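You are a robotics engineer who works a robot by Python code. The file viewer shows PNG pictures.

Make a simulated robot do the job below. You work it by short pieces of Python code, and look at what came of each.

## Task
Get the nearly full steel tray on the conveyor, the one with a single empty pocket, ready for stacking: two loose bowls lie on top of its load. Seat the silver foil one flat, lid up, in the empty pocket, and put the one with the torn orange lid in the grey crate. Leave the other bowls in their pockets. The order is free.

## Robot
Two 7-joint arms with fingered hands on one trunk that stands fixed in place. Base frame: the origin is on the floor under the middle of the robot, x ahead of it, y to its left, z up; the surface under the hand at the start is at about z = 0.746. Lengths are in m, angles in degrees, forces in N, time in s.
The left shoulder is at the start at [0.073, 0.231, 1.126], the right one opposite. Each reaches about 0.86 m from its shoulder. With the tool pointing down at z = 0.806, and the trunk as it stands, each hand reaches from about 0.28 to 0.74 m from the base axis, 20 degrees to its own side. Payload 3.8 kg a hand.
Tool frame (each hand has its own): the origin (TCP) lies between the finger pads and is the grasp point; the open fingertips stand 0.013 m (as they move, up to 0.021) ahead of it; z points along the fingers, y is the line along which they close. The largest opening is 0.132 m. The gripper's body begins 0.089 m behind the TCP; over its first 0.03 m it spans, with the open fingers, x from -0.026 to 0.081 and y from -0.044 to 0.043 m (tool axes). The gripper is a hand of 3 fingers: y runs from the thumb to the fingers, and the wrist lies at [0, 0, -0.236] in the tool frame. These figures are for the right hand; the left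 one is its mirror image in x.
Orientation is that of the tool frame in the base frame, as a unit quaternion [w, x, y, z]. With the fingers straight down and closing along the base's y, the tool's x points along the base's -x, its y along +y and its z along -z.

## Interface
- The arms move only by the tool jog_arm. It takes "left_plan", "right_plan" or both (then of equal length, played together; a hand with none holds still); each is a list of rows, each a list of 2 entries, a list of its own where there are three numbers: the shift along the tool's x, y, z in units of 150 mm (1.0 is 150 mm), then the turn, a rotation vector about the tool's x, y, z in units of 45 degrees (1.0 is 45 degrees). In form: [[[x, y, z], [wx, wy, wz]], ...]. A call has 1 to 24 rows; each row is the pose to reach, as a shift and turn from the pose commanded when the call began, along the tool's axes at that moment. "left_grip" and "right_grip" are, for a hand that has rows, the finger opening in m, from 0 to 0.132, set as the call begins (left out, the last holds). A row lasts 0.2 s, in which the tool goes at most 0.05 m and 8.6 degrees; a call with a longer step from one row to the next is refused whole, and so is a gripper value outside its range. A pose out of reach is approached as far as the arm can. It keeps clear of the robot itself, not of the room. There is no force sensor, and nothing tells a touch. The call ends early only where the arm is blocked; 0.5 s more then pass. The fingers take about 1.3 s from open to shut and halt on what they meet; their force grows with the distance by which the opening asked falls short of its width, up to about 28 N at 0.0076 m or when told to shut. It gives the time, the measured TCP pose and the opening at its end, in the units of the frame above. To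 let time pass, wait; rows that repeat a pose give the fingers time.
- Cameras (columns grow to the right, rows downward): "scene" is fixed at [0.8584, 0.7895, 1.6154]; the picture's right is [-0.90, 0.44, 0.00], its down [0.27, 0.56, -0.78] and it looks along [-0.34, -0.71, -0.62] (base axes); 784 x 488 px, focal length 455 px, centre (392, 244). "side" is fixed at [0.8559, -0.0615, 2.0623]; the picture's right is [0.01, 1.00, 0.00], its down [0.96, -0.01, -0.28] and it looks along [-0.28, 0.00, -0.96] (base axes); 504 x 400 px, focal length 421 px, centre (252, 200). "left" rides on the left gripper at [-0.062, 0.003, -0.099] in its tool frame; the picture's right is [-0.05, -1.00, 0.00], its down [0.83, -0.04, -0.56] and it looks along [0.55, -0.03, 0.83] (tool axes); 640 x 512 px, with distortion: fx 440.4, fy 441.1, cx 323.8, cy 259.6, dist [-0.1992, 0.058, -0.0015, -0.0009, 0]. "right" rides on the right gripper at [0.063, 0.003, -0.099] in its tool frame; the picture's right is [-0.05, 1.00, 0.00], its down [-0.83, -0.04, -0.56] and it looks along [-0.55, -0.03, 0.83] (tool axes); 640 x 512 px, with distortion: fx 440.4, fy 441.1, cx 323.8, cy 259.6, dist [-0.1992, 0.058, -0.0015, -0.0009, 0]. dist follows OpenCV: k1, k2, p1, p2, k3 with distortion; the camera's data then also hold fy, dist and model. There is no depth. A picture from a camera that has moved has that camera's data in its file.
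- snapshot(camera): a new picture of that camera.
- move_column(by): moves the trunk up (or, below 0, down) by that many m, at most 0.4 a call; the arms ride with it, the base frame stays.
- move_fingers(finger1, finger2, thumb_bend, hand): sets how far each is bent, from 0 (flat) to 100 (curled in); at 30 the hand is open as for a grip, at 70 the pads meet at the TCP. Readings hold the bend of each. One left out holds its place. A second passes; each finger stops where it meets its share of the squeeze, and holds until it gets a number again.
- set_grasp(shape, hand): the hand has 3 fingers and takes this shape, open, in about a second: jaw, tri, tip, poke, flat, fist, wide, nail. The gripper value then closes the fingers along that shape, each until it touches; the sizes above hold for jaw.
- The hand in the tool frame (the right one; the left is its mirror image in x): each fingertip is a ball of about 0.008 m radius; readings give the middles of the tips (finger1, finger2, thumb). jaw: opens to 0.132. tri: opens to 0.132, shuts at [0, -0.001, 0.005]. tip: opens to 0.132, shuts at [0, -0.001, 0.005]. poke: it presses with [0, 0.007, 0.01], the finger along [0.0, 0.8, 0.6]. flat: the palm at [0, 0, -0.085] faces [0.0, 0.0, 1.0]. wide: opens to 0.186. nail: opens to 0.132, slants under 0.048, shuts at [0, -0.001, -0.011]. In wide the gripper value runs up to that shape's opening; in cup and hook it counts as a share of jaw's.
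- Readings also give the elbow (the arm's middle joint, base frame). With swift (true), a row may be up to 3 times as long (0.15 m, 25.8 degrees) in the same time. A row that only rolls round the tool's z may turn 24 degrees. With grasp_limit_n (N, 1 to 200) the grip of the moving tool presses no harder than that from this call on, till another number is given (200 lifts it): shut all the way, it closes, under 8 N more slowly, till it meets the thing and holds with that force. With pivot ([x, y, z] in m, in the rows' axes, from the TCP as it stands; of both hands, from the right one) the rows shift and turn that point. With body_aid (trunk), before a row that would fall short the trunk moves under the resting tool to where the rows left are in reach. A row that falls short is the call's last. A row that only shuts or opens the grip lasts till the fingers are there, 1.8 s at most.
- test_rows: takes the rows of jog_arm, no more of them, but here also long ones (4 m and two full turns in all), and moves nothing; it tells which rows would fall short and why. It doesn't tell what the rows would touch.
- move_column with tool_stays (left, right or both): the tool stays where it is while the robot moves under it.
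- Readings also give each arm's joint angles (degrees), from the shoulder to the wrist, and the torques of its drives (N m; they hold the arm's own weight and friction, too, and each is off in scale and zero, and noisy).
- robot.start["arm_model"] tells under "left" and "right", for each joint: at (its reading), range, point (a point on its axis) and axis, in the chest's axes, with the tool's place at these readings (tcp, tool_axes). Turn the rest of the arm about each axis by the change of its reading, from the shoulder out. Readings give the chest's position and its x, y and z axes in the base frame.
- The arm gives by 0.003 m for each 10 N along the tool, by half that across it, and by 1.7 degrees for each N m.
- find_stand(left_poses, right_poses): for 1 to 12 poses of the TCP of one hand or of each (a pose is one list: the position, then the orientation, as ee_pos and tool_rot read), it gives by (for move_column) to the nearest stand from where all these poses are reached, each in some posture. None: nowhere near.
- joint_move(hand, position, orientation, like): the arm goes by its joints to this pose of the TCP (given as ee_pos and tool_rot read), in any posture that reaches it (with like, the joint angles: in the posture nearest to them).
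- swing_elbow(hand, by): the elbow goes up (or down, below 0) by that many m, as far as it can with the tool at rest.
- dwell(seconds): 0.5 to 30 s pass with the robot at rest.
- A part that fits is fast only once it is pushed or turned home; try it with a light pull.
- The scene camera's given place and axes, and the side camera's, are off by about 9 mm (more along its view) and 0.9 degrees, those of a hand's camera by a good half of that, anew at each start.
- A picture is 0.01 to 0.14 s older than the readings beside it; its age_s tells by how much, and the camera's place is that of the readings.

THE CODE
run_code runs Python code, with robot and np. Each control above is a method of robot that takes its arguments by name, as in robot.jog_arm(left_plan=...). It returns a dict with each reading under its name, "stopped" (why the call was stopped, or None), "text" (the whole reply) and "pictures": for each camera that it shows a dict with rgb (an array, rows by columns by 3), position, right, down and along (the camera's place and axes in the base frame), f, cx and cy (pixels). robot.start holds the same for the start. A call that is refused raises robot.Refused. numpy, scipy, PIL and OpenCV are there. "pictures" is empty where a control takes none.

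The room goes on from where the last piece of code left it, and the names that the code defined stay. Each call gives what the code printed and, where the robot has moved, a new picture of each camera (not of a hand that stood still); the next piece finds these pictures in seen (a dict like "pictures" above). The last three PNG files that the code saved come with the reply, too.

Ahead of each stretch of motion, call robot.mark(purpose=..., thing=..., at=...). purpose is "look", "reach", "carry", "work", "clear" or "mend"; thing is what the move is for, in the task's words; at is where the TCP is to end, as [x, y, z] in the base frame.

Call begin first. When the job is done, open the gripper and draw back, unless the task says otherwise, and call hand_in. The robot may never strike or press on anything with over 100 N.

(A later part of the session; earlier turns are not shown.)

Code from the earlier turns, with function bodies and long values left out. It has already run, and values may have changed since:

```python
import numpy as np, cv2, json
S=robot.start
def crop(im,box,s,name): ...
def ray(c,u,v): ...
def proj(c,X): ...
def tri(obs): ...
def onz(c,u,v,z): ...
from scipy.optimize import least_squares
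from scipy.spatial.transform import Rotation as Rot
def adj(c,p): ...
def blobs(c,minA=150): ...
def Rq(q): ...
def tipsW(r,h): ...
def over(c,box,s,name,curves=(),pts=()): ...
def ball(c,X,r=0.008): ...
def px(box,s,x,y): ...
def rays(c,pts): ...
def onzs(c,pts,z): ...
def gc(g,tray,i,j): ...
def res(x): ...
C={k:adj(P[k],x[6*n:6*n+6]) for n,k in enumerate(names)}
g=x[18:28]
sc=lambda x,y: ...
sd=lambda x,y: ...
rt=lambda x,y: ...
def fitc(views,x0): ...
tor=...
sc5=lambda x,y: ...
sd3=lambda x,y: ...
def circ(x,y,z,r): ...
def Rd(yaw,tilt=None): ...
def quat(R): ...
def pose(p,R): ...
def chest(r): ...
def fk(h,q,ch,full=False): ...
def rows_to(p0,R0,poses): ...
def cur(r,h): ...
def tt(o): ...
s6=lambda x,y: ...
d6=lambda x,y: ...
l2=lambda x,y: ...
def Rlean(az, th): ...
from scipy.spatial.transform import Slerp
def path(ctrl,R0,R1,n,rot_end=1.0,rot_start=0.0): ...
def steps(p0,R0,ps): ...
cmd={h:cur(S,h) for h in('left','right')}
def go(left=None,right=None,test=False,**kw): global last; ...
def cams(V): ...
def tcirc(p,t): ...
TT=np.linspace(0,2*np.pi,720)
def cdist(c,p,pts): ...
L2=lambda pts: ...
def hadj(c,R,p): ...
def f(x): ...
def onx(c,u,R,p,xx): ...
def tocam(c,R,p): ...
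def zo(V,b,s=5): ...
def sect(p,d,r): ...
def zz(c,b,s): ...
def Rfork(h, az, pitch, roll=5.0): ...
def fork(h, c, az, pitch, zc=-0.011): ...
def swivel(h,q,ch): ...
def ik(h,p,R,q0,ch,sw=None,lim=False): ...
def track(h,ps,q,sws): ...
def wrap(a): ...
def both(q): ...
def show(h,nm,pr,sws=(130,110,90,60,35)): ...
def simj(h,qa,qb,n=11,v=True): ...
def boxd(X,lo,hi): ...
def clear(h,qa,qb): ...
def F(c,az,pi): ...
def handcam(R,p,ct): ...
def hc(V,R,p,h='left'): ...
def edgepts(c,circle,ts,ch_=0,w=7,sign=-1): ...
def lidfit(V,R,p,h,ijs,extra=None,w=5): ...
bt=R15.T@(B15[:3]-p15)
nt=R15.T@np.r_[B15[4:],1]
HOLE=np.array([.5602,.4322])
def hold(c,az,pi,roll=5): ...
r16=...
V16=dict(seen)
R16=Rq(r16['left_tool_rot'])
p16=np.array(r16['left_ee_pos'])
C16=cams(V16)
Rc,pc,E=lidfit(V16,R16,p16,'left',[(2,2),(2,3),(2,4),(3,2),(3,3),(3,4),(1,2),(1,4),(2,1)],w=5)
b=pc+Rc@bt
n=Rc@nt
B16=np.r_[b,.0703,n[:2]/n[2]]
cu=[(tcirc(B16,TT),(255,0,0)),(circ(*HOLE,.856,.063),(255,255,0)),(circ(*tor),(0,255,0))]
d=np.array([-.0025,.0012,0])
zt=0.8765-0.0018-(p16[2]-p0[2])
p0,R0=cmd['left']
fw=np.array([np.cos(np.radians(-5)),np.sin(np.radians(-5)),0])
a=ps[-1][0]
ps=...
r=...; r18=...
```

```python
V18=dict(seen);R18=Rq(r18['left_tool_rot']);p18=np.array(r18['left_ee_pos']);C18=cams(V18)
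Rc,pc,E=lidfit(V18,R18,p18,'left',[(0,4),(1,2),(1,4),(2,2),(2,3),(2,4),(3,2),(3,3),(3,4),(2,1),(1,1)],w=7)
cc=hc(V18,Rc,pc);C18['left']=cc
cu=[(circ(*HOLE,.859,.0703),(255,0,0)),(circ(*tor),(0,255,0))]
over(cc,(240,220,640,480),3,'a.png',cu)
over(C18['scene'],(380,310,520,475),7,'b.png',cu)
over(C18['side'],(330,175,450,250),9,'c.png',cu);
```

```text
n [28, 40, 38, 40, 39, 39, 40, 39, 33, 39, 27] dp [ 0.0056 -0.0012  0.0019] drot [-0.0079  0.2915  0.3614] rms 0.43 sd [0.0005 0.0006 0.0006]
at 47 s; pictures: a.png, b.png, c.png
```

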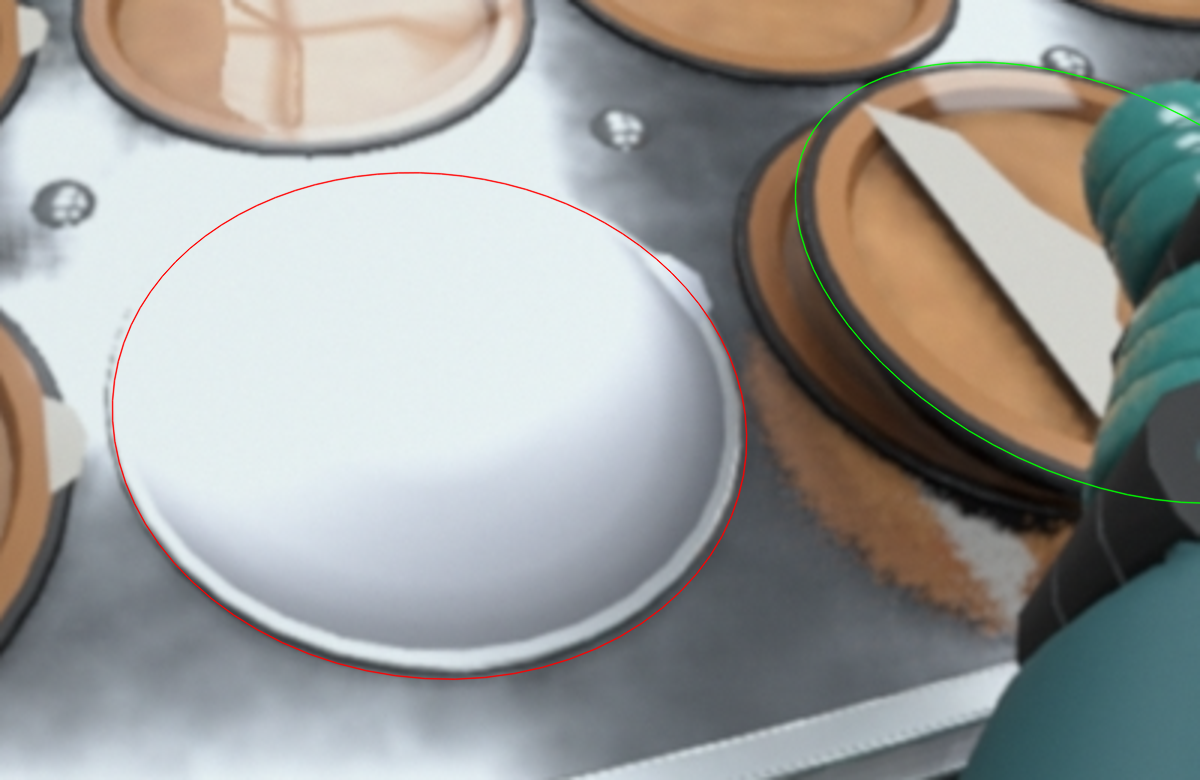

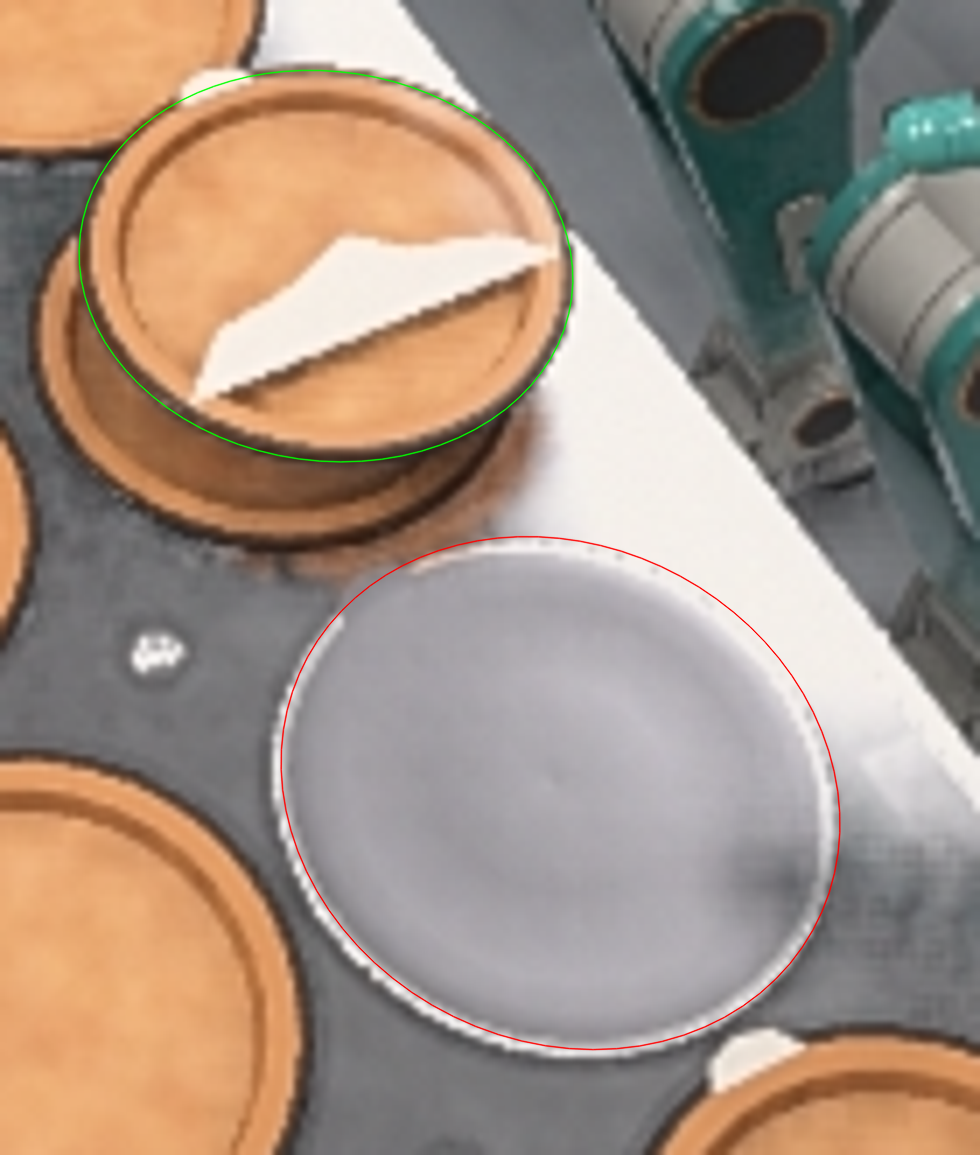

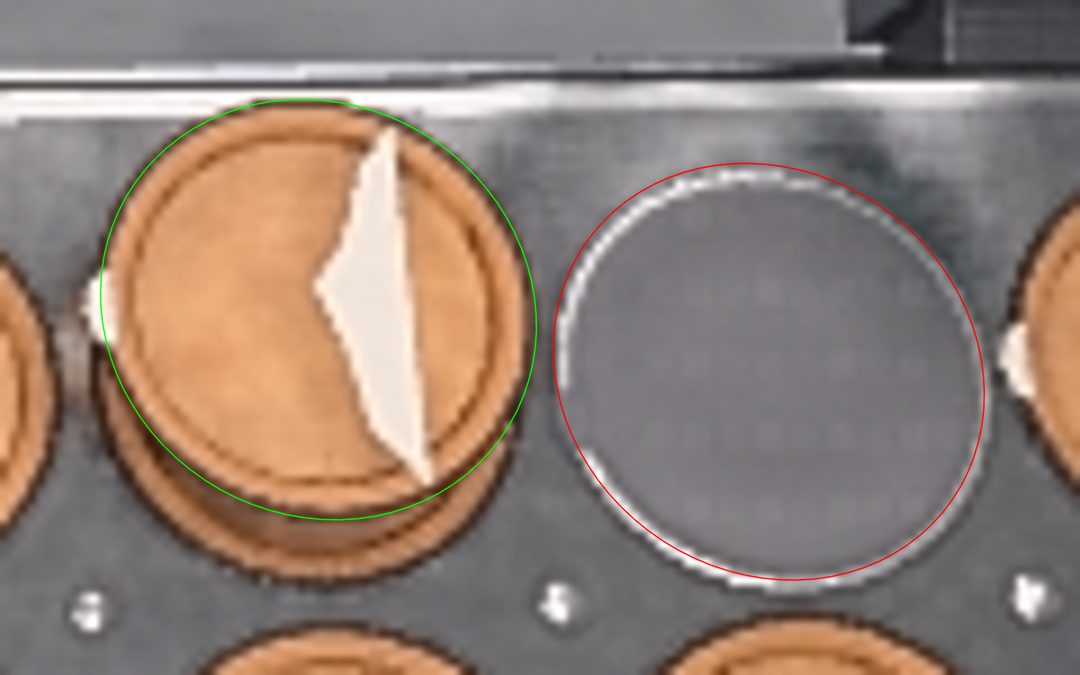

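```python
ch=chest(r18);print(ch)
TC=np.array([.5425,.2785,.885])
def wr(h,w,az,pi):
    R=Rfork(h,az,pi);return np.array(w)+0.236*R[:,2],R
sws=(165,150,135,115)
for az in(5,15,25): show('right',f'pick {az}',fork('right',[TC[0],TC[1],.870],az,2),sws)
show('right','mid1',fork('right',[.60,.12,.97],0,-3),sws)
show('right','mid2',fork('right',[.65,-.08,1.04],-15,-3),sws)
show('right','mid3',fork('right',[.67,-.28,1.045],-42,-3),sws)
show('right','above',wr('right',[.565,-.24,1.04],-63,-2),sws)
show('right','low',wr('right',[.565,-.24,.985],-63,21),sws)
```

```text
(array([ 0.0323, -0.0001,  1.1037]), array([[ 0.9169,  0.    ,  0.399 ],
       [ 0.    ,  1.    ,  0.    ],
       [-0.399 ,  0.    ,  0.9169]]))
right pick 5 wrist [0.319 0.259 0.884]
    165 [ 130.  -33. -145.   44.] A [-125.   73.   42.] B [  55.  -73. -138.] 0.0 [0.24 0.04 1.08]
    150 [ 125.  -28. -134.   45.] A [-138.   77.   38.] B [  42.  -77. -142.] 0.0 [0.26 0.03 1.07]
    135 [ 119.  -25. -124.   45.] A [-150.   81.   33.] B [  30.  -81. -147.] 0.0 [0.27 0.02 1.05]
    115 [ 111.  -21. -111.   45.] A [-168.   84.   26.] B [  12.  -84. -154.] 0.0 [0.29 0.   1.03]
right pick 15 wrist [0.325 0.221 0.884]
    165 [ 135.  -27. -141.   59.] A [-138.   71.   53.] B [  42.  -71. -127.] 0.0 [0.26 0.03 1.11]
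    150 [ 129.  -21. -132.   60.] A [-149.   75.   46.] B [  31.  -75. -134.] 0.0 [0.29 0.01 1.1 ]
    135 [ 122.  -17. -123.   60.] A [-160.   79.   39.] B [  20.  -79. -141.] 0.0 [ 0.31 -0.01  1.08]
    115 [ 112.  -12. -110.   60.] A [-175.   81.   28.] B [   5.  -81. -152.] 0.0 [ 0.32 -0.03  1.04]
right pick 25 wrist [0.339 0.184 0.884]
    165 [ 136.  -21. -141.   69.] A [-152.   69.   60.] B [  28.  -69. -120.] 0.0 [0.28 0.02 1.13]
    150 [ 129.  -15. -132.   69.] A [-161.   73.   52.] B [  19.  -73. -128.] 0.0 [ 0.31 -0.01  1.11]
    135 [ 122.  -10. -123.   69.] A [-171.   75.   43.] B [   9.  -75. -137.] 0.0 [ 0.33 -0.03  1.09]
    115 [ 112.   -5. -110.   70.] A [176.  76.  30.] B [  -4.  -76. -150.] 0.0 [ 0.35 -0.06  1.05]
right mid1 wrist [0.375 0.121 0.964]
    165 [ 146.   -5. -137.   87.] A [-138.   85.   58.] B [  42.  -85. -122.] 0.0 [ 0.31 -0.03  1.21]
    150 [ 139.    2. -128.   88.] A [-148.   91.   49.] B [  32.  -91. -131.] 0.0 [ 0.34 -0.07  1.2 ]
    135 [ 130.    7. -118.   88.] A [-159.   96.   40.] B [  21.  -96. -140.] 0.0 [ 0.37 -0.1   1.17]
    115 [ 118.   12. -104.   88.] A [-174.  100.   25.] B [   6. -100. -155.] 0.0 [ 0.39 -0.14  1.11]
right mid2 wrist [ 0.433 -0.021  1.034]
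    165 [ 151.   19. -144.  105.] A [-140.   86.   60.] B [  40.  -86. -120.] 0.0 [ 0.34 -0.14  1.29]
    150 [ 144.   28. -133.  105.] A [-149.   93.   50.] B [  31.  -93. -130.] 0.0 [ 0.36 -0.19  1.27]
    135 [ 135.   35. -121.  106.] A [-158.   99.   38.] B [  22.  -99. -142.] 0.0 [ 0.38 -0.24  1.23]
    115 [ 120.   41. -103.  106.] A [-172.  103.   22.] B [   8. -103. -158.] 0.0 [ 0.39 -0.29  1.17]
right mid3 wrist [ 0.503 -0.129  1.039]
    165 [ 147.   31. -153.   99.] A [-131.   87.   55.] B [  49.  -87. -125.] 0.0 [ 0.36 -0.22  1.28]
    150 [ 141.   41. -140.   99.] A [-140.   96.   47.] B [  40.  -96. -133.] 0.0 [ 0.37 -0.27  1.26]
    135 [ 132.   48. -126.  100.] A [-151.  102.   37.] B [  29. -102. -143.] 0.0 [ 0.37 -0.32  1.23]
    115 [ 117.   55. -103.  100.] A [-167.  108.   21.] B [  13. -108. -159.] 0.0 [ 0.37 -0.37  1.16]
right above wrist [ 0.565 -0.24   1.04 ]
    165 [ 141.   41. -158.   86.] A [-124.   85.   48.] B [  56.  -85. -132.] 0.0 [ 0.37 -0.29  1.26]
    150 [ 136.   50. -144.   86.] A [-135.   93.   41.] B [  45.  -93. -139.] 0.0 [ 0.36 -0.33  1.24]
    135 [ 128.   57. -128.   86.] A [-146.  100.   33.] B [  34. -100. -147.] 0.0 [ 0.36 -0.37  1.21]
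    115 [ 112.   63. -102.   87.] A [-163.  107.   19.] B [  17. -107. -161.] 0.0 [ 0.35 -0.41  1.15]
right low wrist [ 0.565 -0.24   0.985]
    165 [ 133.   40. -156.   82.] A [-112.   68.   48.] B [  68.  -68. -132.] 0.0 [ 0.38 -0.28  1.22]
    150 [ 128.   48. -142.   83.] A [-121.   77.   44.] B [  59.  -77. -136.] 0.0 [ 0.38 -0.33  1.2 ]
    135 [ 120.   54. -126.   83.] A [-131.   85.   37.] B [  49.  -85. -143.] 0.0 [ 0.37 -0.37  1.17]
    115 [ 105.   60. -101.   83.] A [-145.   95.   27.] B [  35.  -95. -153.] 0.0 [ 0.35 -0.4   1.12]
at 47 s; pictures: none, as the robot has not moved
```

```python
qR=np.array(r18['right_joint angles']);cmd['right']=cur(r18,'right')
def FR(c,az,pi): return fork('right',c,az,pi)
def ikA(pr,sw=142): return ik('right',*pr,np.array([130,0,-125,80,-150,85,45.]),ch,sw,lim=True)
for azp in(12,20):
    pre=FR([.545,.20,.985],azp-6,8);qe,e=ikA(pre);print(qe.round(0),e)
    jp=[fk('right',qR+(qe-qR)*t,ch) for t in np.linspace(0,1,8)[1:]]
    seq=jp+[FR([TC[0]-.015,TC[1]-.004,.90],azp,3),FR([TC[0],TC[1],.870],azp,2),FR([TC[0],TC[1],.92],azp-2,-3),FR([.60,.12,.98],0,-3),FR([.64,0,1.03],-12,-3),FR([.66,-.12,1.045],-25,-3),FR([.68,-.28,1.05],-45,-3),wr('right',[.585,-.245,1.04],-68,-2),wr('right',[.585,-.245,.99],-68,3),wr('right',[.585,-.245,.99],-68,22),wr('right',[.575,-.235,1.10],-68,15)]
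    r=robot.test_rows(right_plan=rows_to(*cmd['right'],seq));print(azp,r['text'])
for p,R in jp: print(p.round(3),R[:,2].round(2))
```

```text
[ 143.    0. -115.   87. -141.   85.   39.] 2.4085224500645054e-05
12 right hand would fall short: row 7, 12 (row 7: joint 2 at its end (1 is at the shoulder); short by 0.087 m and 272.0 degrees; another posture of the arm reaches the last pose; with body_aid the robot looks for a place from which the rows are in reach)
right fingertips at the last pose, as now bent (base frame): [[0.597, -0.482, 1.056], [0.592, -0.477, 1.033], [0.73, -0.42, 1.032]]
[ 143.    5. -116.   94. -149.   81.   41.] 2.6609090822916735e-05
20 right hand would fall short: row 7, 12 (row 7: joint 2 at its end (1 is at the shoulder); short by 0.089 m and 262.0 degrees; another posture of the arm reaches the last pose; with body_aid the robot looks for a place from which the rows are in reach)
right fingertips at the last pose, as now bent (base frame): [[0.597, -0.482, 1.056], [0.592, -0.477, 1.033], [0.73, -0.42, 1.032]]
[ 0.473 -0.129  1.229] [ 0.16 -0.23 -0.96]
[ 0.527 -0.109  1.191] [ 0.34 -0.41 -0.84]
[ 0.572 -0.077  1.159] [ 0.54 -0.51 -0.67]
[ 0.605 -0.028  1.129] [ 0.74 -0.48 -0.48]
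[0.618 0.04  1.093] [ 0.89 -0.33 -0.3 ]
[0.603 0.12  1.047] [ 0.98 -0.07 -0.18]
[0.556 0.203 0.989] [ 0.96  0.24 -0.14]
at 47 s; pictures: scene, side
```

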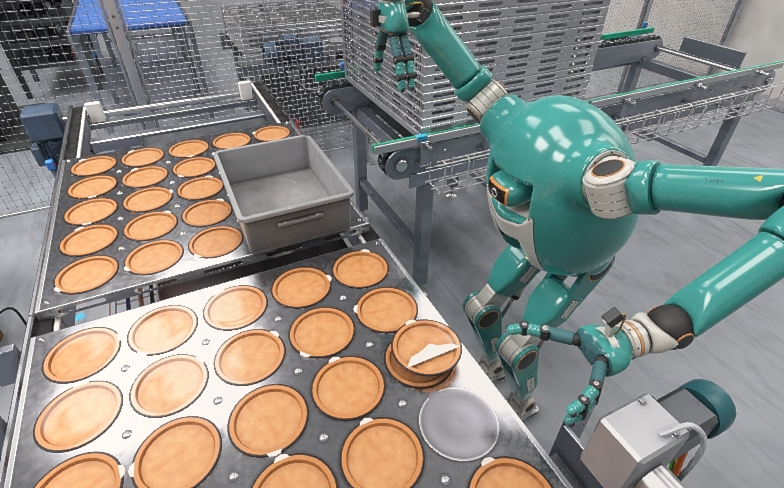

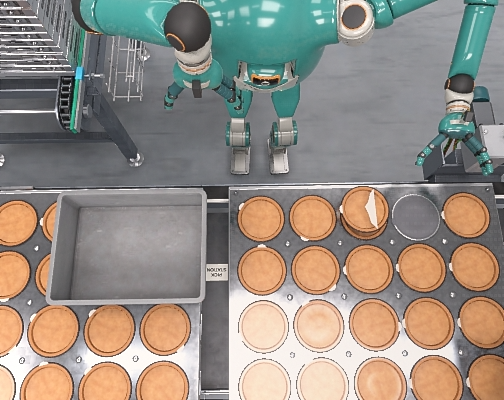

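```python
def rows_to(p0,R0,poses):
    out=[];prev=np.zeros(3)
    for p,R in poses:
        v=Rot.from_matrix(R0.T@R).as_rotvec();n=np.linalg.norm(v)
        if n>1e-6:
            w=v*(1-2*np.pi/n)
            if np.linalg.norm(w-prev)<np.linalg.norm(v-prev): v=w
        prev=v;out.append([list(map(float,R0.T@(np.array(p)-p0)/0.15)),list(map(float,np.degrees(v)/45))])
    return out
for azp in(12,20):
    pre=FR([.545,.20,.985],azp-6,8);qe,e=ikA(pre)
    jp=[fk('right',qR+(qe-qR)*t,ch) for t in np.linspace(0,1,8)[1:]]
    seq=jp+[FR([TC[0]-.015,TC[1]-.004,.90],azp,3),FR([TC[0],TC[1],.870],azp,2),FR([TC[0],TC[1],.92],azp-2,-3),FR([.60,.12,.98],0,-3),FR([.64,0,1.03],-12,-3),FR([.66,-.12,1.045],-25,-3),FR([.68,-.28,1.05],-45,-3),wr('right',[.585,-.245,1.04],-68,-2),wr('right',[.585,-.245,.99],-68,3),wr('right',[.585,-.245,.99],-68,22),wr('right',[.575,-.235,1.10],-68,15)]
    r=robot.test_rows(right_plan=rows_to(*cmd['right'],seq));print(azp,r['text'])
```

```text
12 every row is in reach
right fingertips at the last pose, as now bent (base frame): [[0.597, -0.482, 1.056], [0.592, -0.477, 1.033], [0.73, -0.42, 1.032]]
20 every row is in reach
right fingertips at the last pose, as now bent (base frame): [[0.597, -0.482, 1.056], [0.592, -0.477, 1.033], [0.73, -0.42, 1.032]]
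at 47 s; pictures: scene, side
```

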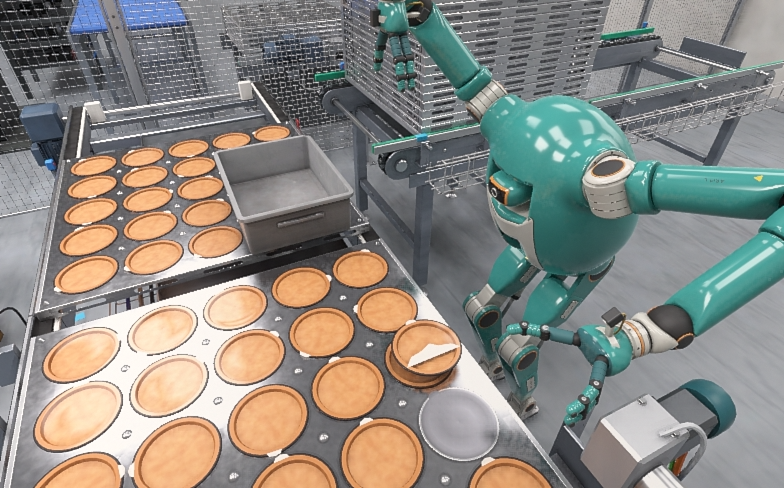

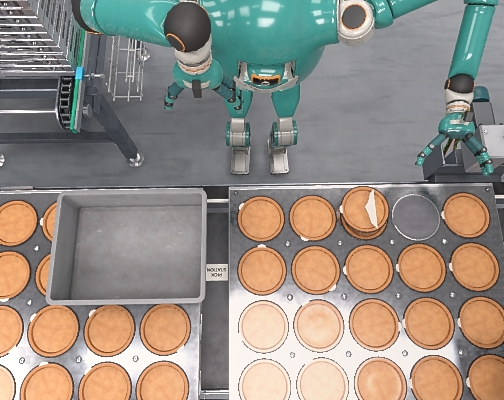

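```python
pR0,RR0=cur(S,'right');CTR=tocam(C['right'],RR0,pR0)
AZ=12
pre=FR([.530,.262,.955],AZ,5);qe,e=ikA(pre,140);print(qe.round(0),e,clear('right',qR,qe))
simj('right',qR,qe,9)
robot.mark(purpose="reach",thing="bowl with the torn orange lid",at=[.547,.280,.877])
if e<1 and clear('right',qR,qe)[:2].min()>.04:
    r=robot.set_grasp(shape='wide',hand='right')
    r=robot.joint_move(hand='right',position=[float(a) for a in pre[0]],orientation=quat(pre[1]),like=[float(a) for a in qe]);last=r;r19=r;cmd['right']=pre
    print(r['text'])
```

```text
[ 138.   -9. -116.   76. -147.   82.   37.] 2.2332729948207804e-05 [0.161 0.012 0.146 0.   ]
   0.0 [ 0.414 -0.147  1.276] lowest [ 0.414 -0.147  1.276] ymin -0.237
   0.1 [ 0.471 -0.123  1.234] lowest [ 0.441 -0.039  1.218] ymin -0.208
   0.2 [ 0.522 -0.099  1.195] lowest [ 0.474 -0.032  1.157] ymin -0.169
   0.4 [ 0.566 -0.069  1.16 ] lowest [ 0.521 -0.013  1.103] ymin -0.111
   0.5 [ 0.599 -0.026  1.127] lowest [ 0.544 -0.005  1.058] ymin -0.032
   0.6 [0.619 0.031 1.093] lowest [0.564 0.012 1.023] ymin -0.008
   0.8 [0.62  0.102 1.055] lowest [0.578 0.045 0.998] ymin 0.03
   0.9 [0.595 0.183 1.01 ] lowest [0.487 0.21  0.954] ymin 0.093
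   1.0 [0.541 0.265 0.96 ] lowest [0.439 0.236 0.894] ymin 0.175
at 47 s; pictures: none, as the robot has not moved
```

```python
HP=np.array([[0,-.105,-.012],[.012,.105,-.012],[-.012,.105,-.012],[0,0,0],[.08,0,-.1],[-.045,0,-.12],[0,.045,-.1],[0,-.045,-.1],[0,0,-.236]])
cl=clear('right',qR,qe);print(cl)
if e<1 and cl[:2].min()>.03:
    r=robot.set_grasp(shape='wide',hand='right')
    r=robot.joint_move(hand='right',position=[float(a) for a in pre[0]],orientation=quat(pre[1]),like=[float(a) for a in qe]);last=r;r19=r;cmd['right']=pre
    print(r['text'])
```

```text
[0.159 0.046 0.146 0.   ]
t: 51.1
left_ee_pos: [0.4682, 0.4861, 1.0173]
left_tool_rot: [0.669, 0.092, 0.737, -0.031]
left_gripper_width: 0.1583
left_shape: wide
left_bend: [18.0, 18.0, 10.0]
left_fingertips: [[-0.0122, 0.0871, -0.0029], [0.0119, 0.0873, -0.002], [-0.0005, -0.0879, -0.0035]]
left_joint angles: [92.6, 134.0, -107.9, 125.7, -90.2, -31.8, -91.0]
left_joint torques: [0.95, 4.13, 5.48, -0.8, 0.06, -0.98, -0.02]
left_elbow: [-0.0026, 0.5281, 1.2226]
right_ee_pos: [0.5409, 0.2657, 0.9591]
right_tool_rot: [-0.042, 0.729, 0.111, 0.674]
right_gripper_width: 0.1844
right_shape: wide
right_bend: [3.0, 3.0, 0.0]
right_fingertips: [[0.0122, 0.1015, -0.0117], [-0.0124, 0.1004, -0.0117], [0.0, -0.1022, -0.0153]]
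right_joint angles: [137.1, -8.7, -114.8, 76.2, -148.5, 83.0, 36.7]
right_joint torques: [13.4, 8.94, 3.4, -2.65, -0.59, 0.51, -0.11]
right_elbow: [0.315, -0.0152, 1.1678]
trunk travel left (down, up): [-0.402, 0.08]
chest position: [0.0324, -0.0001, 1.1035]
chest axes: [[0.9168, 0.0, -0.3994], [0.0, 1.0, 0.0], [0.3994, 0.0, 0.9168]]
at 51 s; pictures: scene, right, side
```

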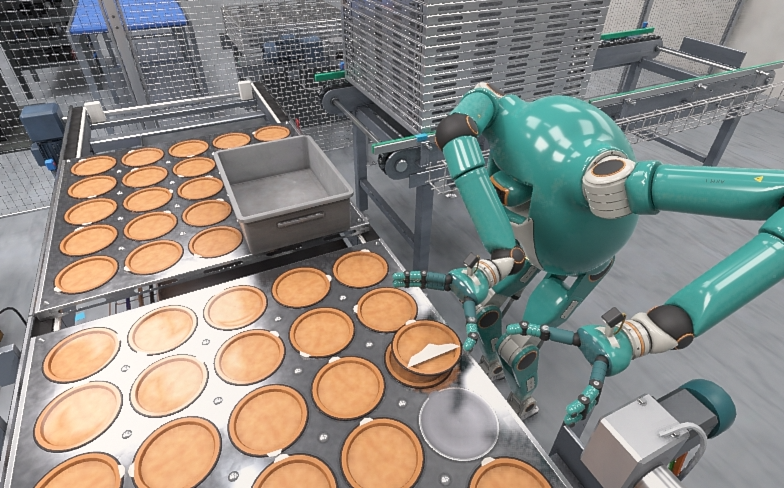

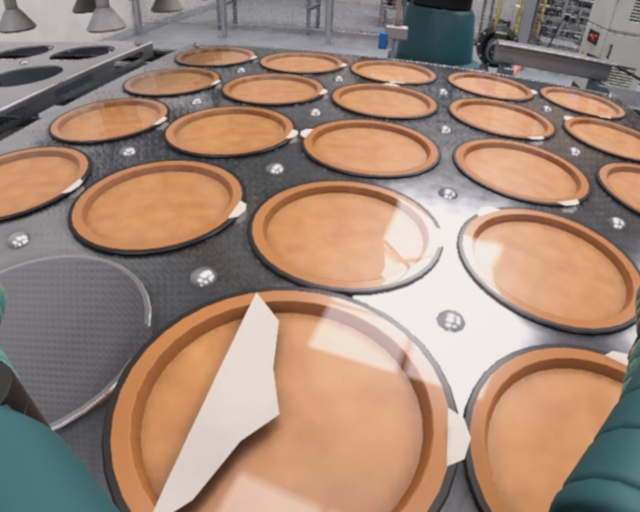

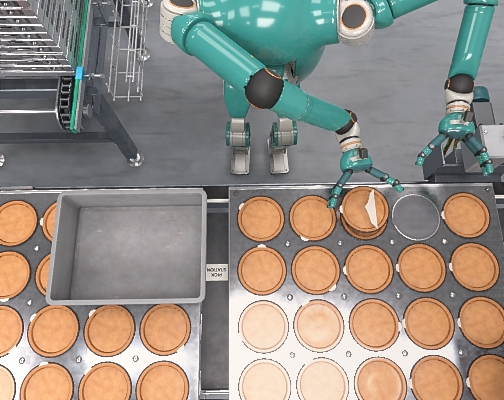

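```python
V19=dict(seen);R19=Rq(r19['right_tool_rot']);p19=np.array(r19['right_ee_pos']);C19=cams(V19)
Rc,pc,E=lidfit(V19,R19,p19,'right',[(0,1),(1,1),(1,2),(1,3),(1,4),(2,1),(2,2),(2,3),(2,4),(3,1),(3,2),(3,3)],w=7)
cc=hc(V19,Rc,pc,'right')
pts=edgepts(cc,np.r_[TC,g[3],0,0],np.linspace(0,2*np.pi,80,endpoint=False),w=8)
s=least_squares(lambda x:cdist(cc,np.r_[x,g[3],0,0],pts),TC,x_scale=.01,loss='cauchy');print(s.x,len(pts),np.median(abs(s.fun)));TB=s.x.copy()
print('hand true - commanded',pc-cmd['right'][0],np.degrees(Rot.from_matrix(Rc@cmd['right'][1].T).as_rotvec()))
over(cc,(0,140,640,512),2,'a.png',[(circ(*TB,g[3]),(255,0,0))]+[(tcirc(e_[0],TT),(0,255,0)) for e_ in E])
T=tipsW(r19,'right')
over(C19['scene'],(380,245,530,400),7,'b.png',[(circ(*TB,g[3]),(255,0,0))]+[(ball(C19['scene'],x),(255,255,0)) for x in T]);
over(C19['side'],(315,130,425,250),9,'c.png',[(circ(*TB,g[3]),(255,0,0))]+[(ball(C19['side'],x),(255,255,0)) for x in T]);
```

```text
n [11, 23, 21, 27, 18, 40, 34, 38, 32, 40, 40, 40] dp [ 0.0027 -0.0014  0.0028] drot [-0.0398 -0.0983 -0.5118] rms 0.46 sd [0.0005 0.0005 0.0005]
[0.5418 0.2786 0.8855] 52 0.17429407291200893
hand true - commanded [ 0.0025 -0.0006  0.0019] [-0.1364 -0.0841 -0.2805]
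at 51 s; pictures: a.png, b.png, c.png
```

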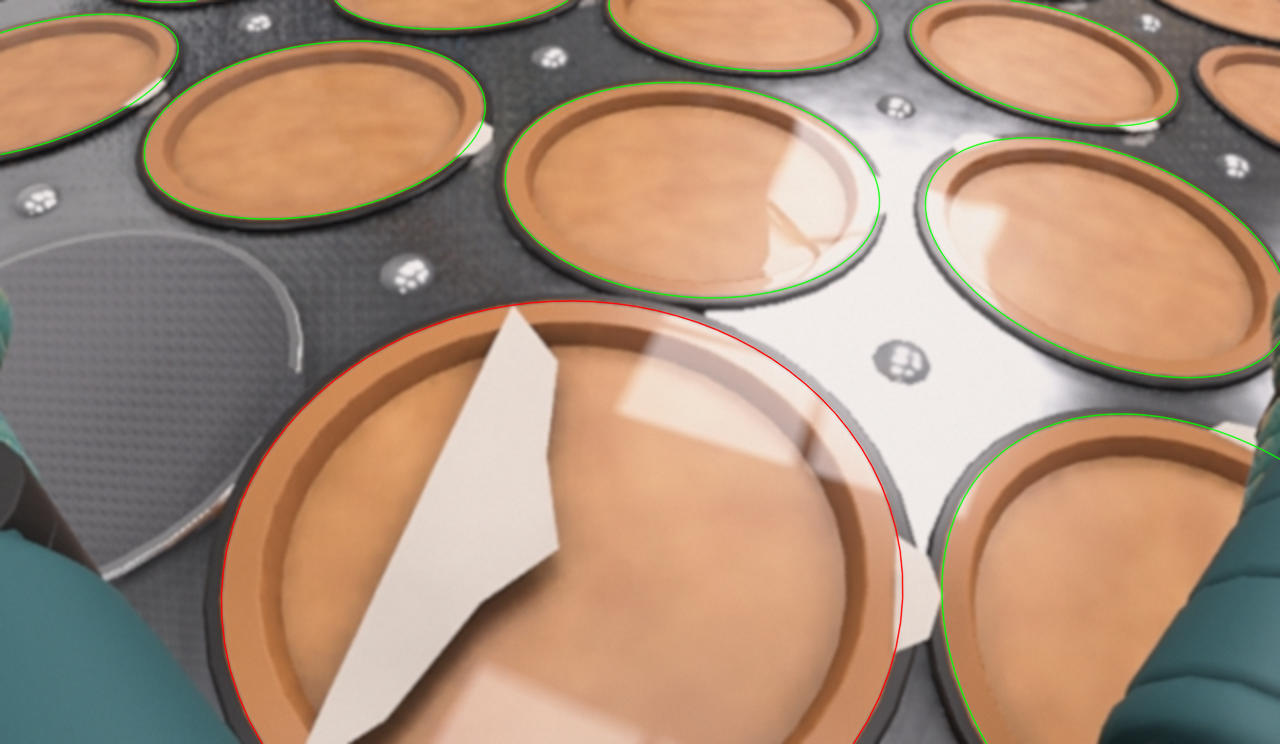

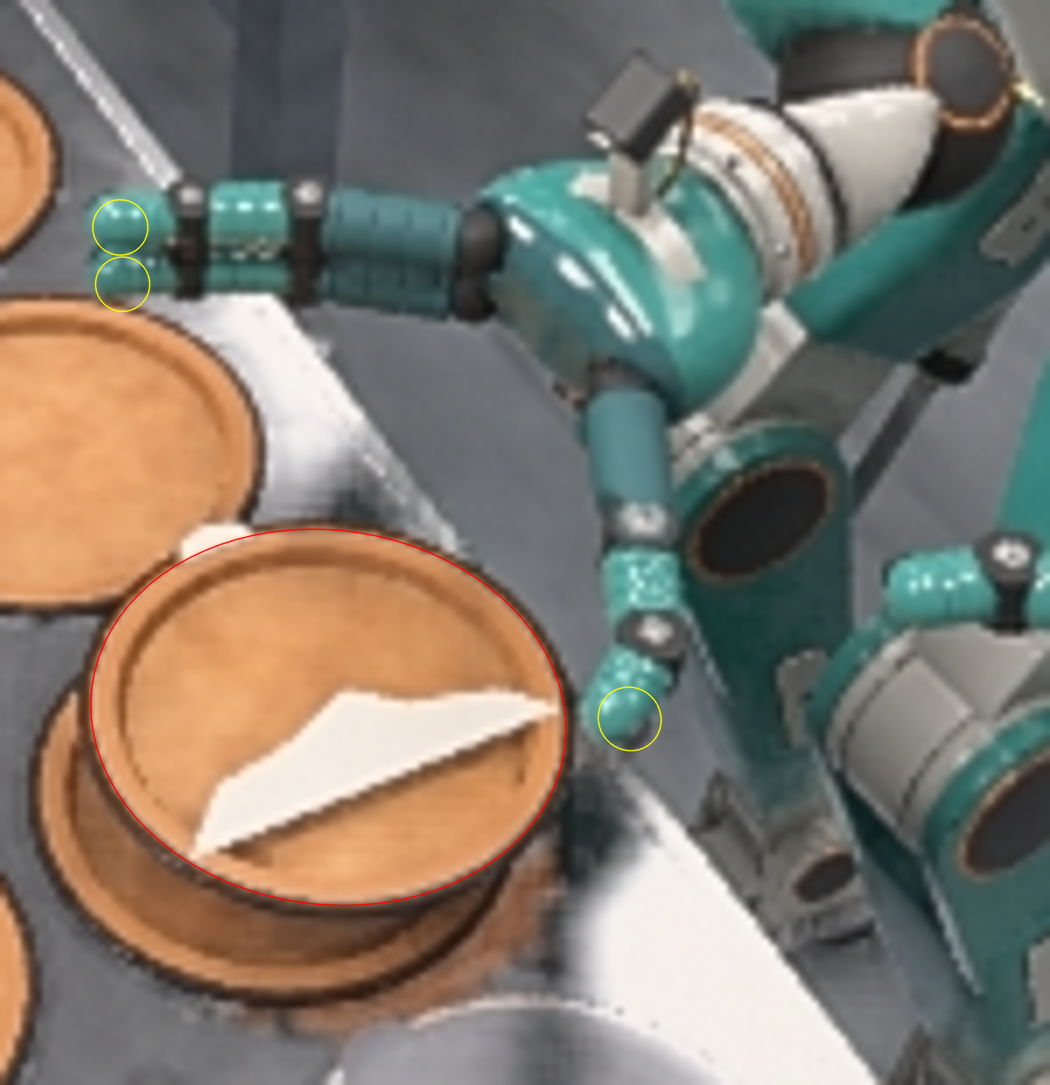

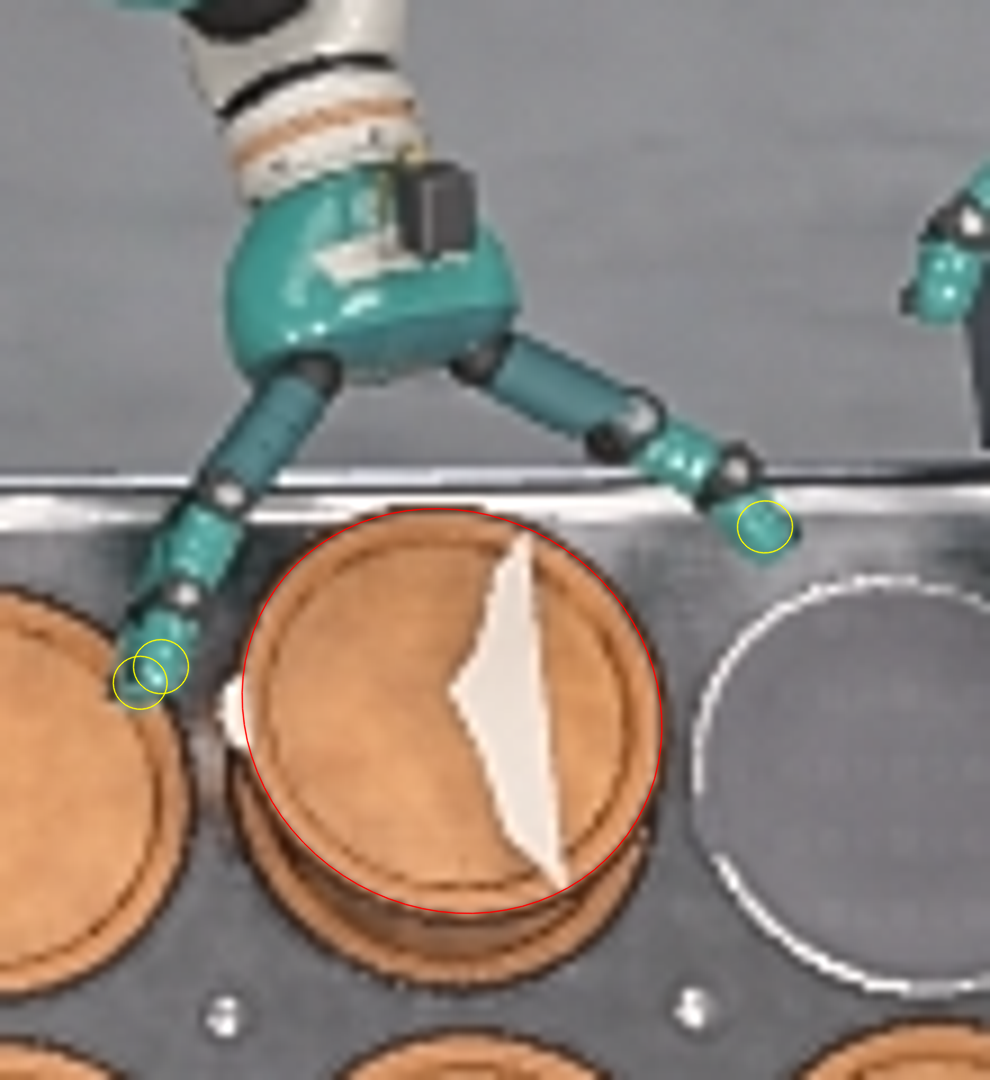

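```python
OFFR=pc-cmd['right'][0]
Rf=Rfork('right',AZ,1,5.5);fw=np.array([np.cos(np.radians(AZ)),np.sin(np.radians(AZ)),0])
pf=np.array([TB[0],TB[1],0.8765])+0.0065*fw-OFFR
p0,R0=cmd['right'];sl=Slerp([0,1],Rot.from_matrix([R0,Rf]));a=pf-0.013*fw+[0,0,.02]
ps=[(p0+(a-p0)*np.array([k,k,kz]),sl(s_).as_matrix()) for k,kz,s_ in((.2,.1,.12),(.6,.38,.45),(.92,.72,.8),(1,1,1))]
ps+=[(pf-0.012*fw+[0,0,.008],Rf),(pf-0.008*fw+[0,0,.002],Rf),(pf-0.003*fw,Rf),(pf,Rf)]
print(p0,a,pf)
r=go(right=ps+[(pf+[0,0,.04],Rfork('right',AZ,-4)),FR([.60,.12,.98],0,-3),FR([.64,0,1.03],-12,-3),FR([.66,-.12,1.045],-25,-3),FR([.68,-.28,1.05],-45,-3),wr('right',[.585,-.245,1.04],-68,-2),wr('right',[.585,-.245,.99],-68,3),wr('right',[.585,-.245,.99],-68,22)],test=True)
if 'every row' in r['text']:
    r=go(right=ps,right_grip=0.16);r20=r
```

```text
[0.5411 0.2649 0.96  ] [0.533  0.2779 0.8946] [0.5457 0.2806 0.8746]
right max step [ 0.187 23.021]
every row is in reach
right fingertips at the last pose, as now bent (base frame): [[0.573, -0.482, 0.925], [0.568, -0.475, 0.903], [0.754, -0.393, 0.899]]
right max step [0.023 1.411]
right pos [0.5455 0.2809 0.8744] err [-0.0002  0.0003 -0.0002] rot err [-0.11  0.14  0.13] width 0.1592 bend [17.0, 18.0, 11.0] 
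 tips [[0.0116, 0.088, -0.0035], [-0.0118, 0.0885, -0.0033], [-0.0002, -0.089, -0.0053]] 
 q [123.1, -20.4, -125.4, 57.2, -154.5, 80.9, 39.2] tau [13.95, 5.66, 2.95, -3.36, -0.48, 0.59, -0.16]
t 52.9 stopped None
at 53 s; pictures: scene, right, side
```

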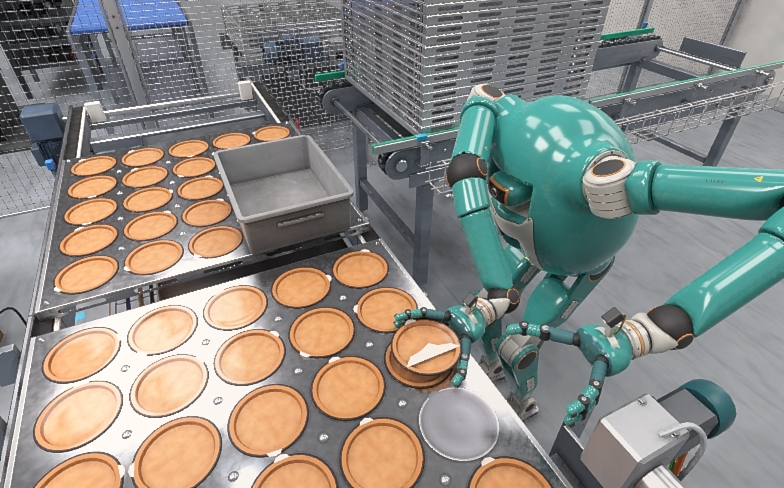

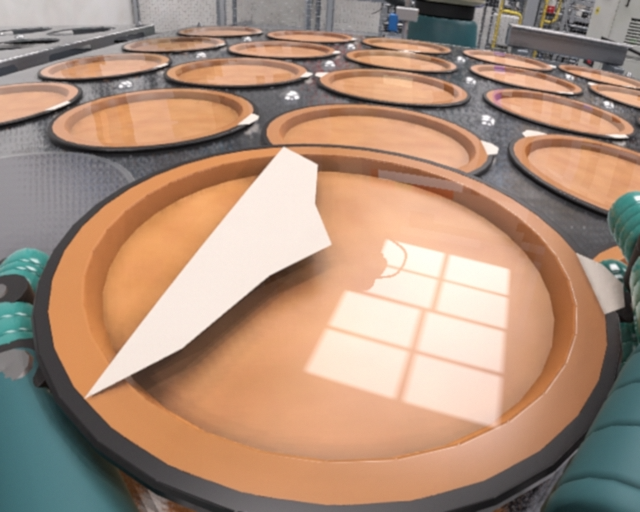

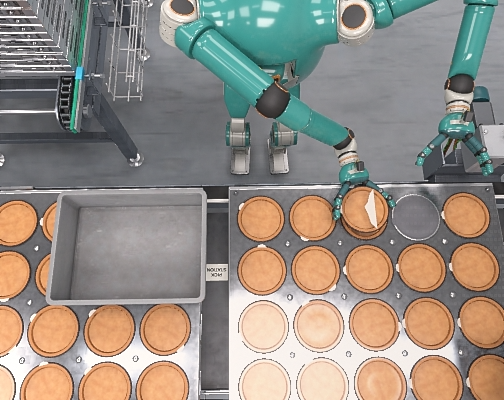

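```python
V20=dict(seen);R20=Rq(r20['right_tool_rot']);p20=np.array(r20['right_ee_pos']);C20=cams(V20)
Rc,pc,E=lidfit(V20,R20,p20,'right',[(1,1),(1,2),(1,3),(2,1),(2,2),(2,3),(2,4),(3,1),(3,2),(3,3)],w=5)
def lidin(V,R,p,guess,w=14,tilt=(0,0)):
    cc=hc(V,R,p,'right');x=np.r_[guess,tilt]
    for w_ in(w,6):
        pts=edgepts(cc,np.r_[x[:3],g[3],x[3:]],np.linspace(0,2*np.pi,120,endpoint=False),w=w_)
        s=least_squares(lambda x:cdist(cc,np.r_[x[:3],g[3],x[3:]],pts),x,x_scale=.01,loss='cauchy');x=s.x
    print('lid',x[:3],'tilt',np.degrees(x[3:]),len(pts),np.median(abs(s.fun)).round(2),'in tool',R.T@(x[:3]-p),R.T@np.r_[x[3:],1]);return cc,np.r_[x[:3],g[3],x[3:]]
cc,B20=lidin(V20,Rc,pc,TB);print(pc)
T=pc+np.array(r20['right_fingertips'])@Rc.T;print(T)
over(cc,(0,100,640,512),2,'a.png',[(tcirc(B20,TT),(255,0,0))]+[(ball(cc,x),(255,255,0)) for x in T])
over(C20['scene'],(380,285,500,400),9,'b.png',[(tcirc(B20,TT),(255,0,0))]+[(ball(C20['scene'],x),(255,255,0)) for x in T]);
```

```text
n [12, 23, 20, 28, 30, 33, 28, 31, 29, 38] dp [ 0.0013 -0.0004  0.0015] drot [-0.222  -0.1157 -0.5077] rms 0.63 sd [0.0012 0.001  0.0005]
lid [0.5402 0.2782 0.8854] tilt [ 0.0044 -0.04  ] 113 0.23 in tool [ 0.0092  0.0019 -0.0071] [ 0.9946  0.1021 -0.0192]
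[0.5468 0.2805 0.8759]
[[0.5611 0.1953 0.8965]
 [0.5615 0.1924 0.8732]
 [0.5236 0.3661 0.8668]]
at 53 s; pictures: a.png, b.png
```

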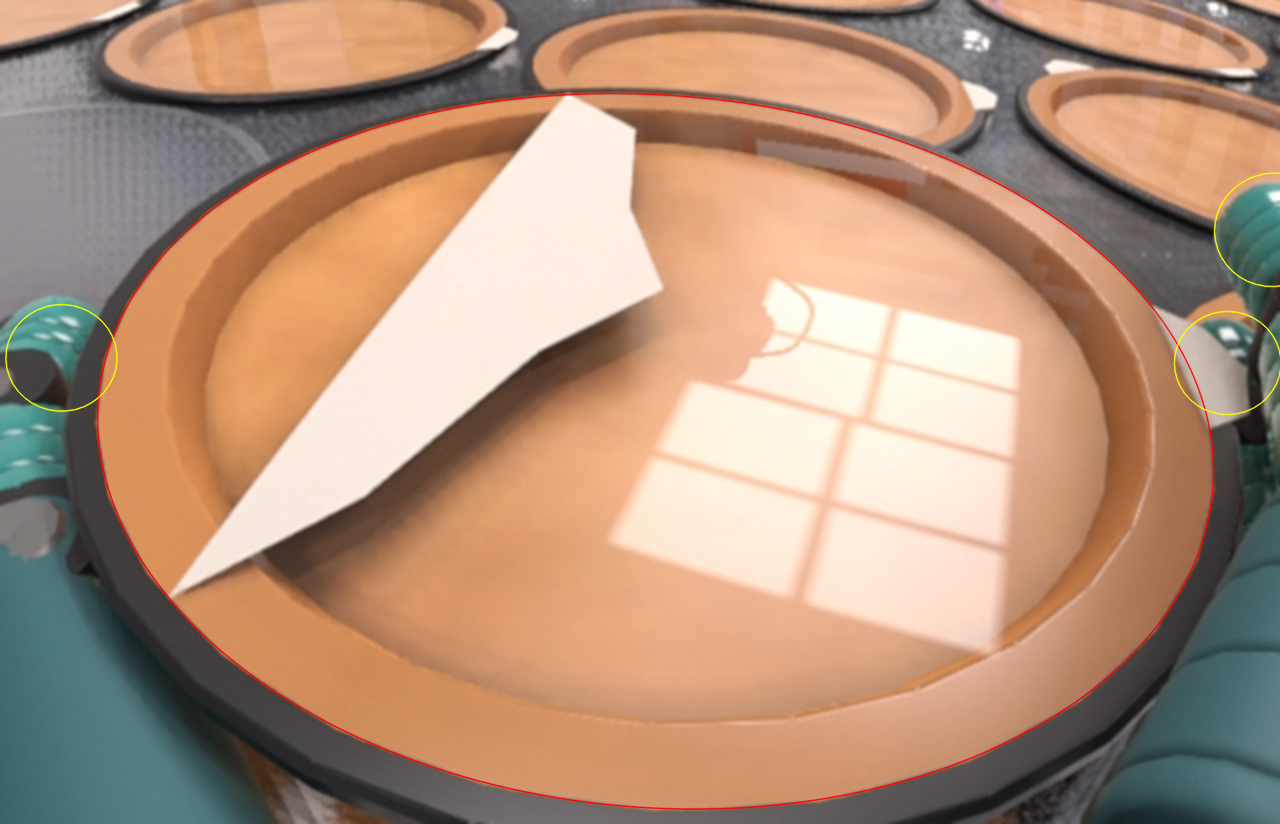

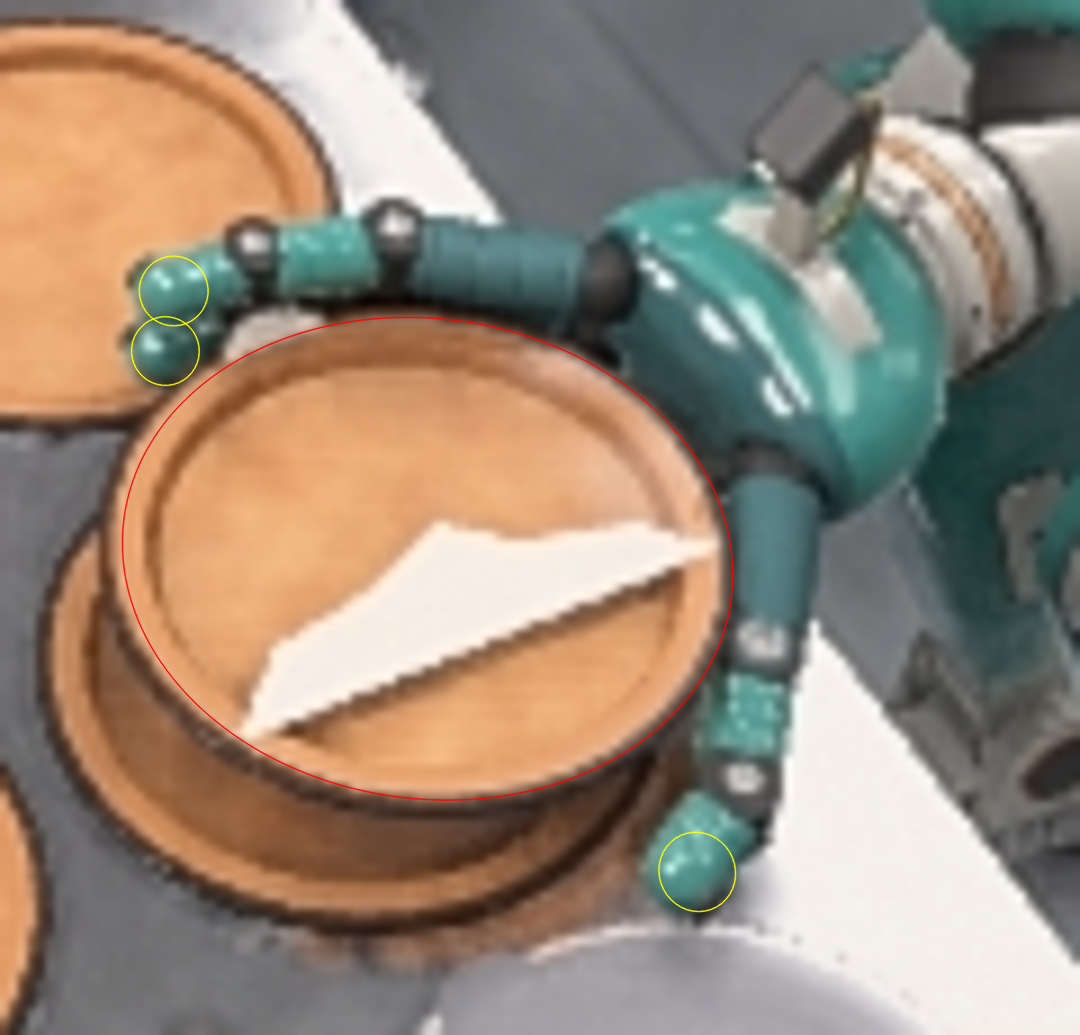

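```python
r=robot.move_fingers(hand='right',finger1=8,finger2=35,thumb_bend=34);last=r;r21=r
print(r['right_ee_pos'],r['right_bend'],r['right_fingertips'],r['stopped'])
```

```text
[0.5455, 0.2807, 0.8746] [8.0, 35.0, 29.0] [[0.0124, 0.0946, -0.0078], [-0.0115, 0.0665, 0.0048], [0.0004, -0.0743, 0.003]] None
at 54 s; pictures: scene, side
```

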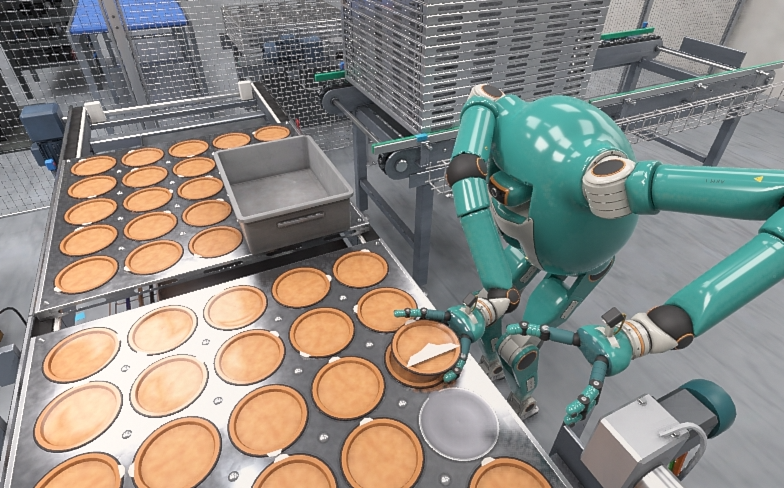

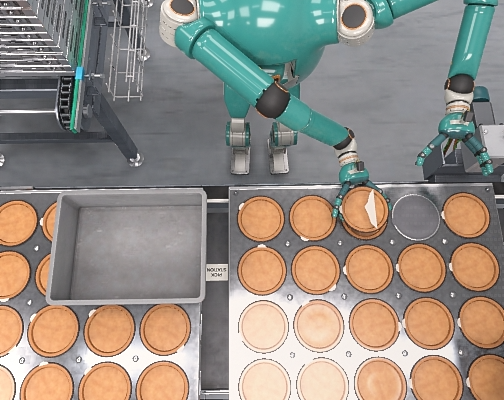

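```python
W={k:robot.snapshot(camera=k)['pictures'][k] for k in('right',)}
cc,B21=lidin(W,Rc,pc,B20[:3])
T=pc+np.array(r21['right_fingertips'])@Rc.T;print(T,np.linalg.norm(T[2,:2]-gc(g,0,0,2)))
over(cc,(0,100,640,512),2,'a.png',[(tcirc(B21,TT),(255,0,0))]+[(ball(cc,x),(255,255,0)) for x in T]);
```

```text
lid [0.5402 0.2784 0.8852] tilt [-0.0325 -0.0292] 113 0.22 in tool [ 0.0091  0.0017 -0.0071] [ 0.9946  0.1018 -0.0198]
[[0.5583 0.1881 0.898 ]
 [0.5649 0.2155 0.8711]
 [0.5347 0.3535 0.8687]] 0.0778068811903261
at 54 s; pictures: a.png
```

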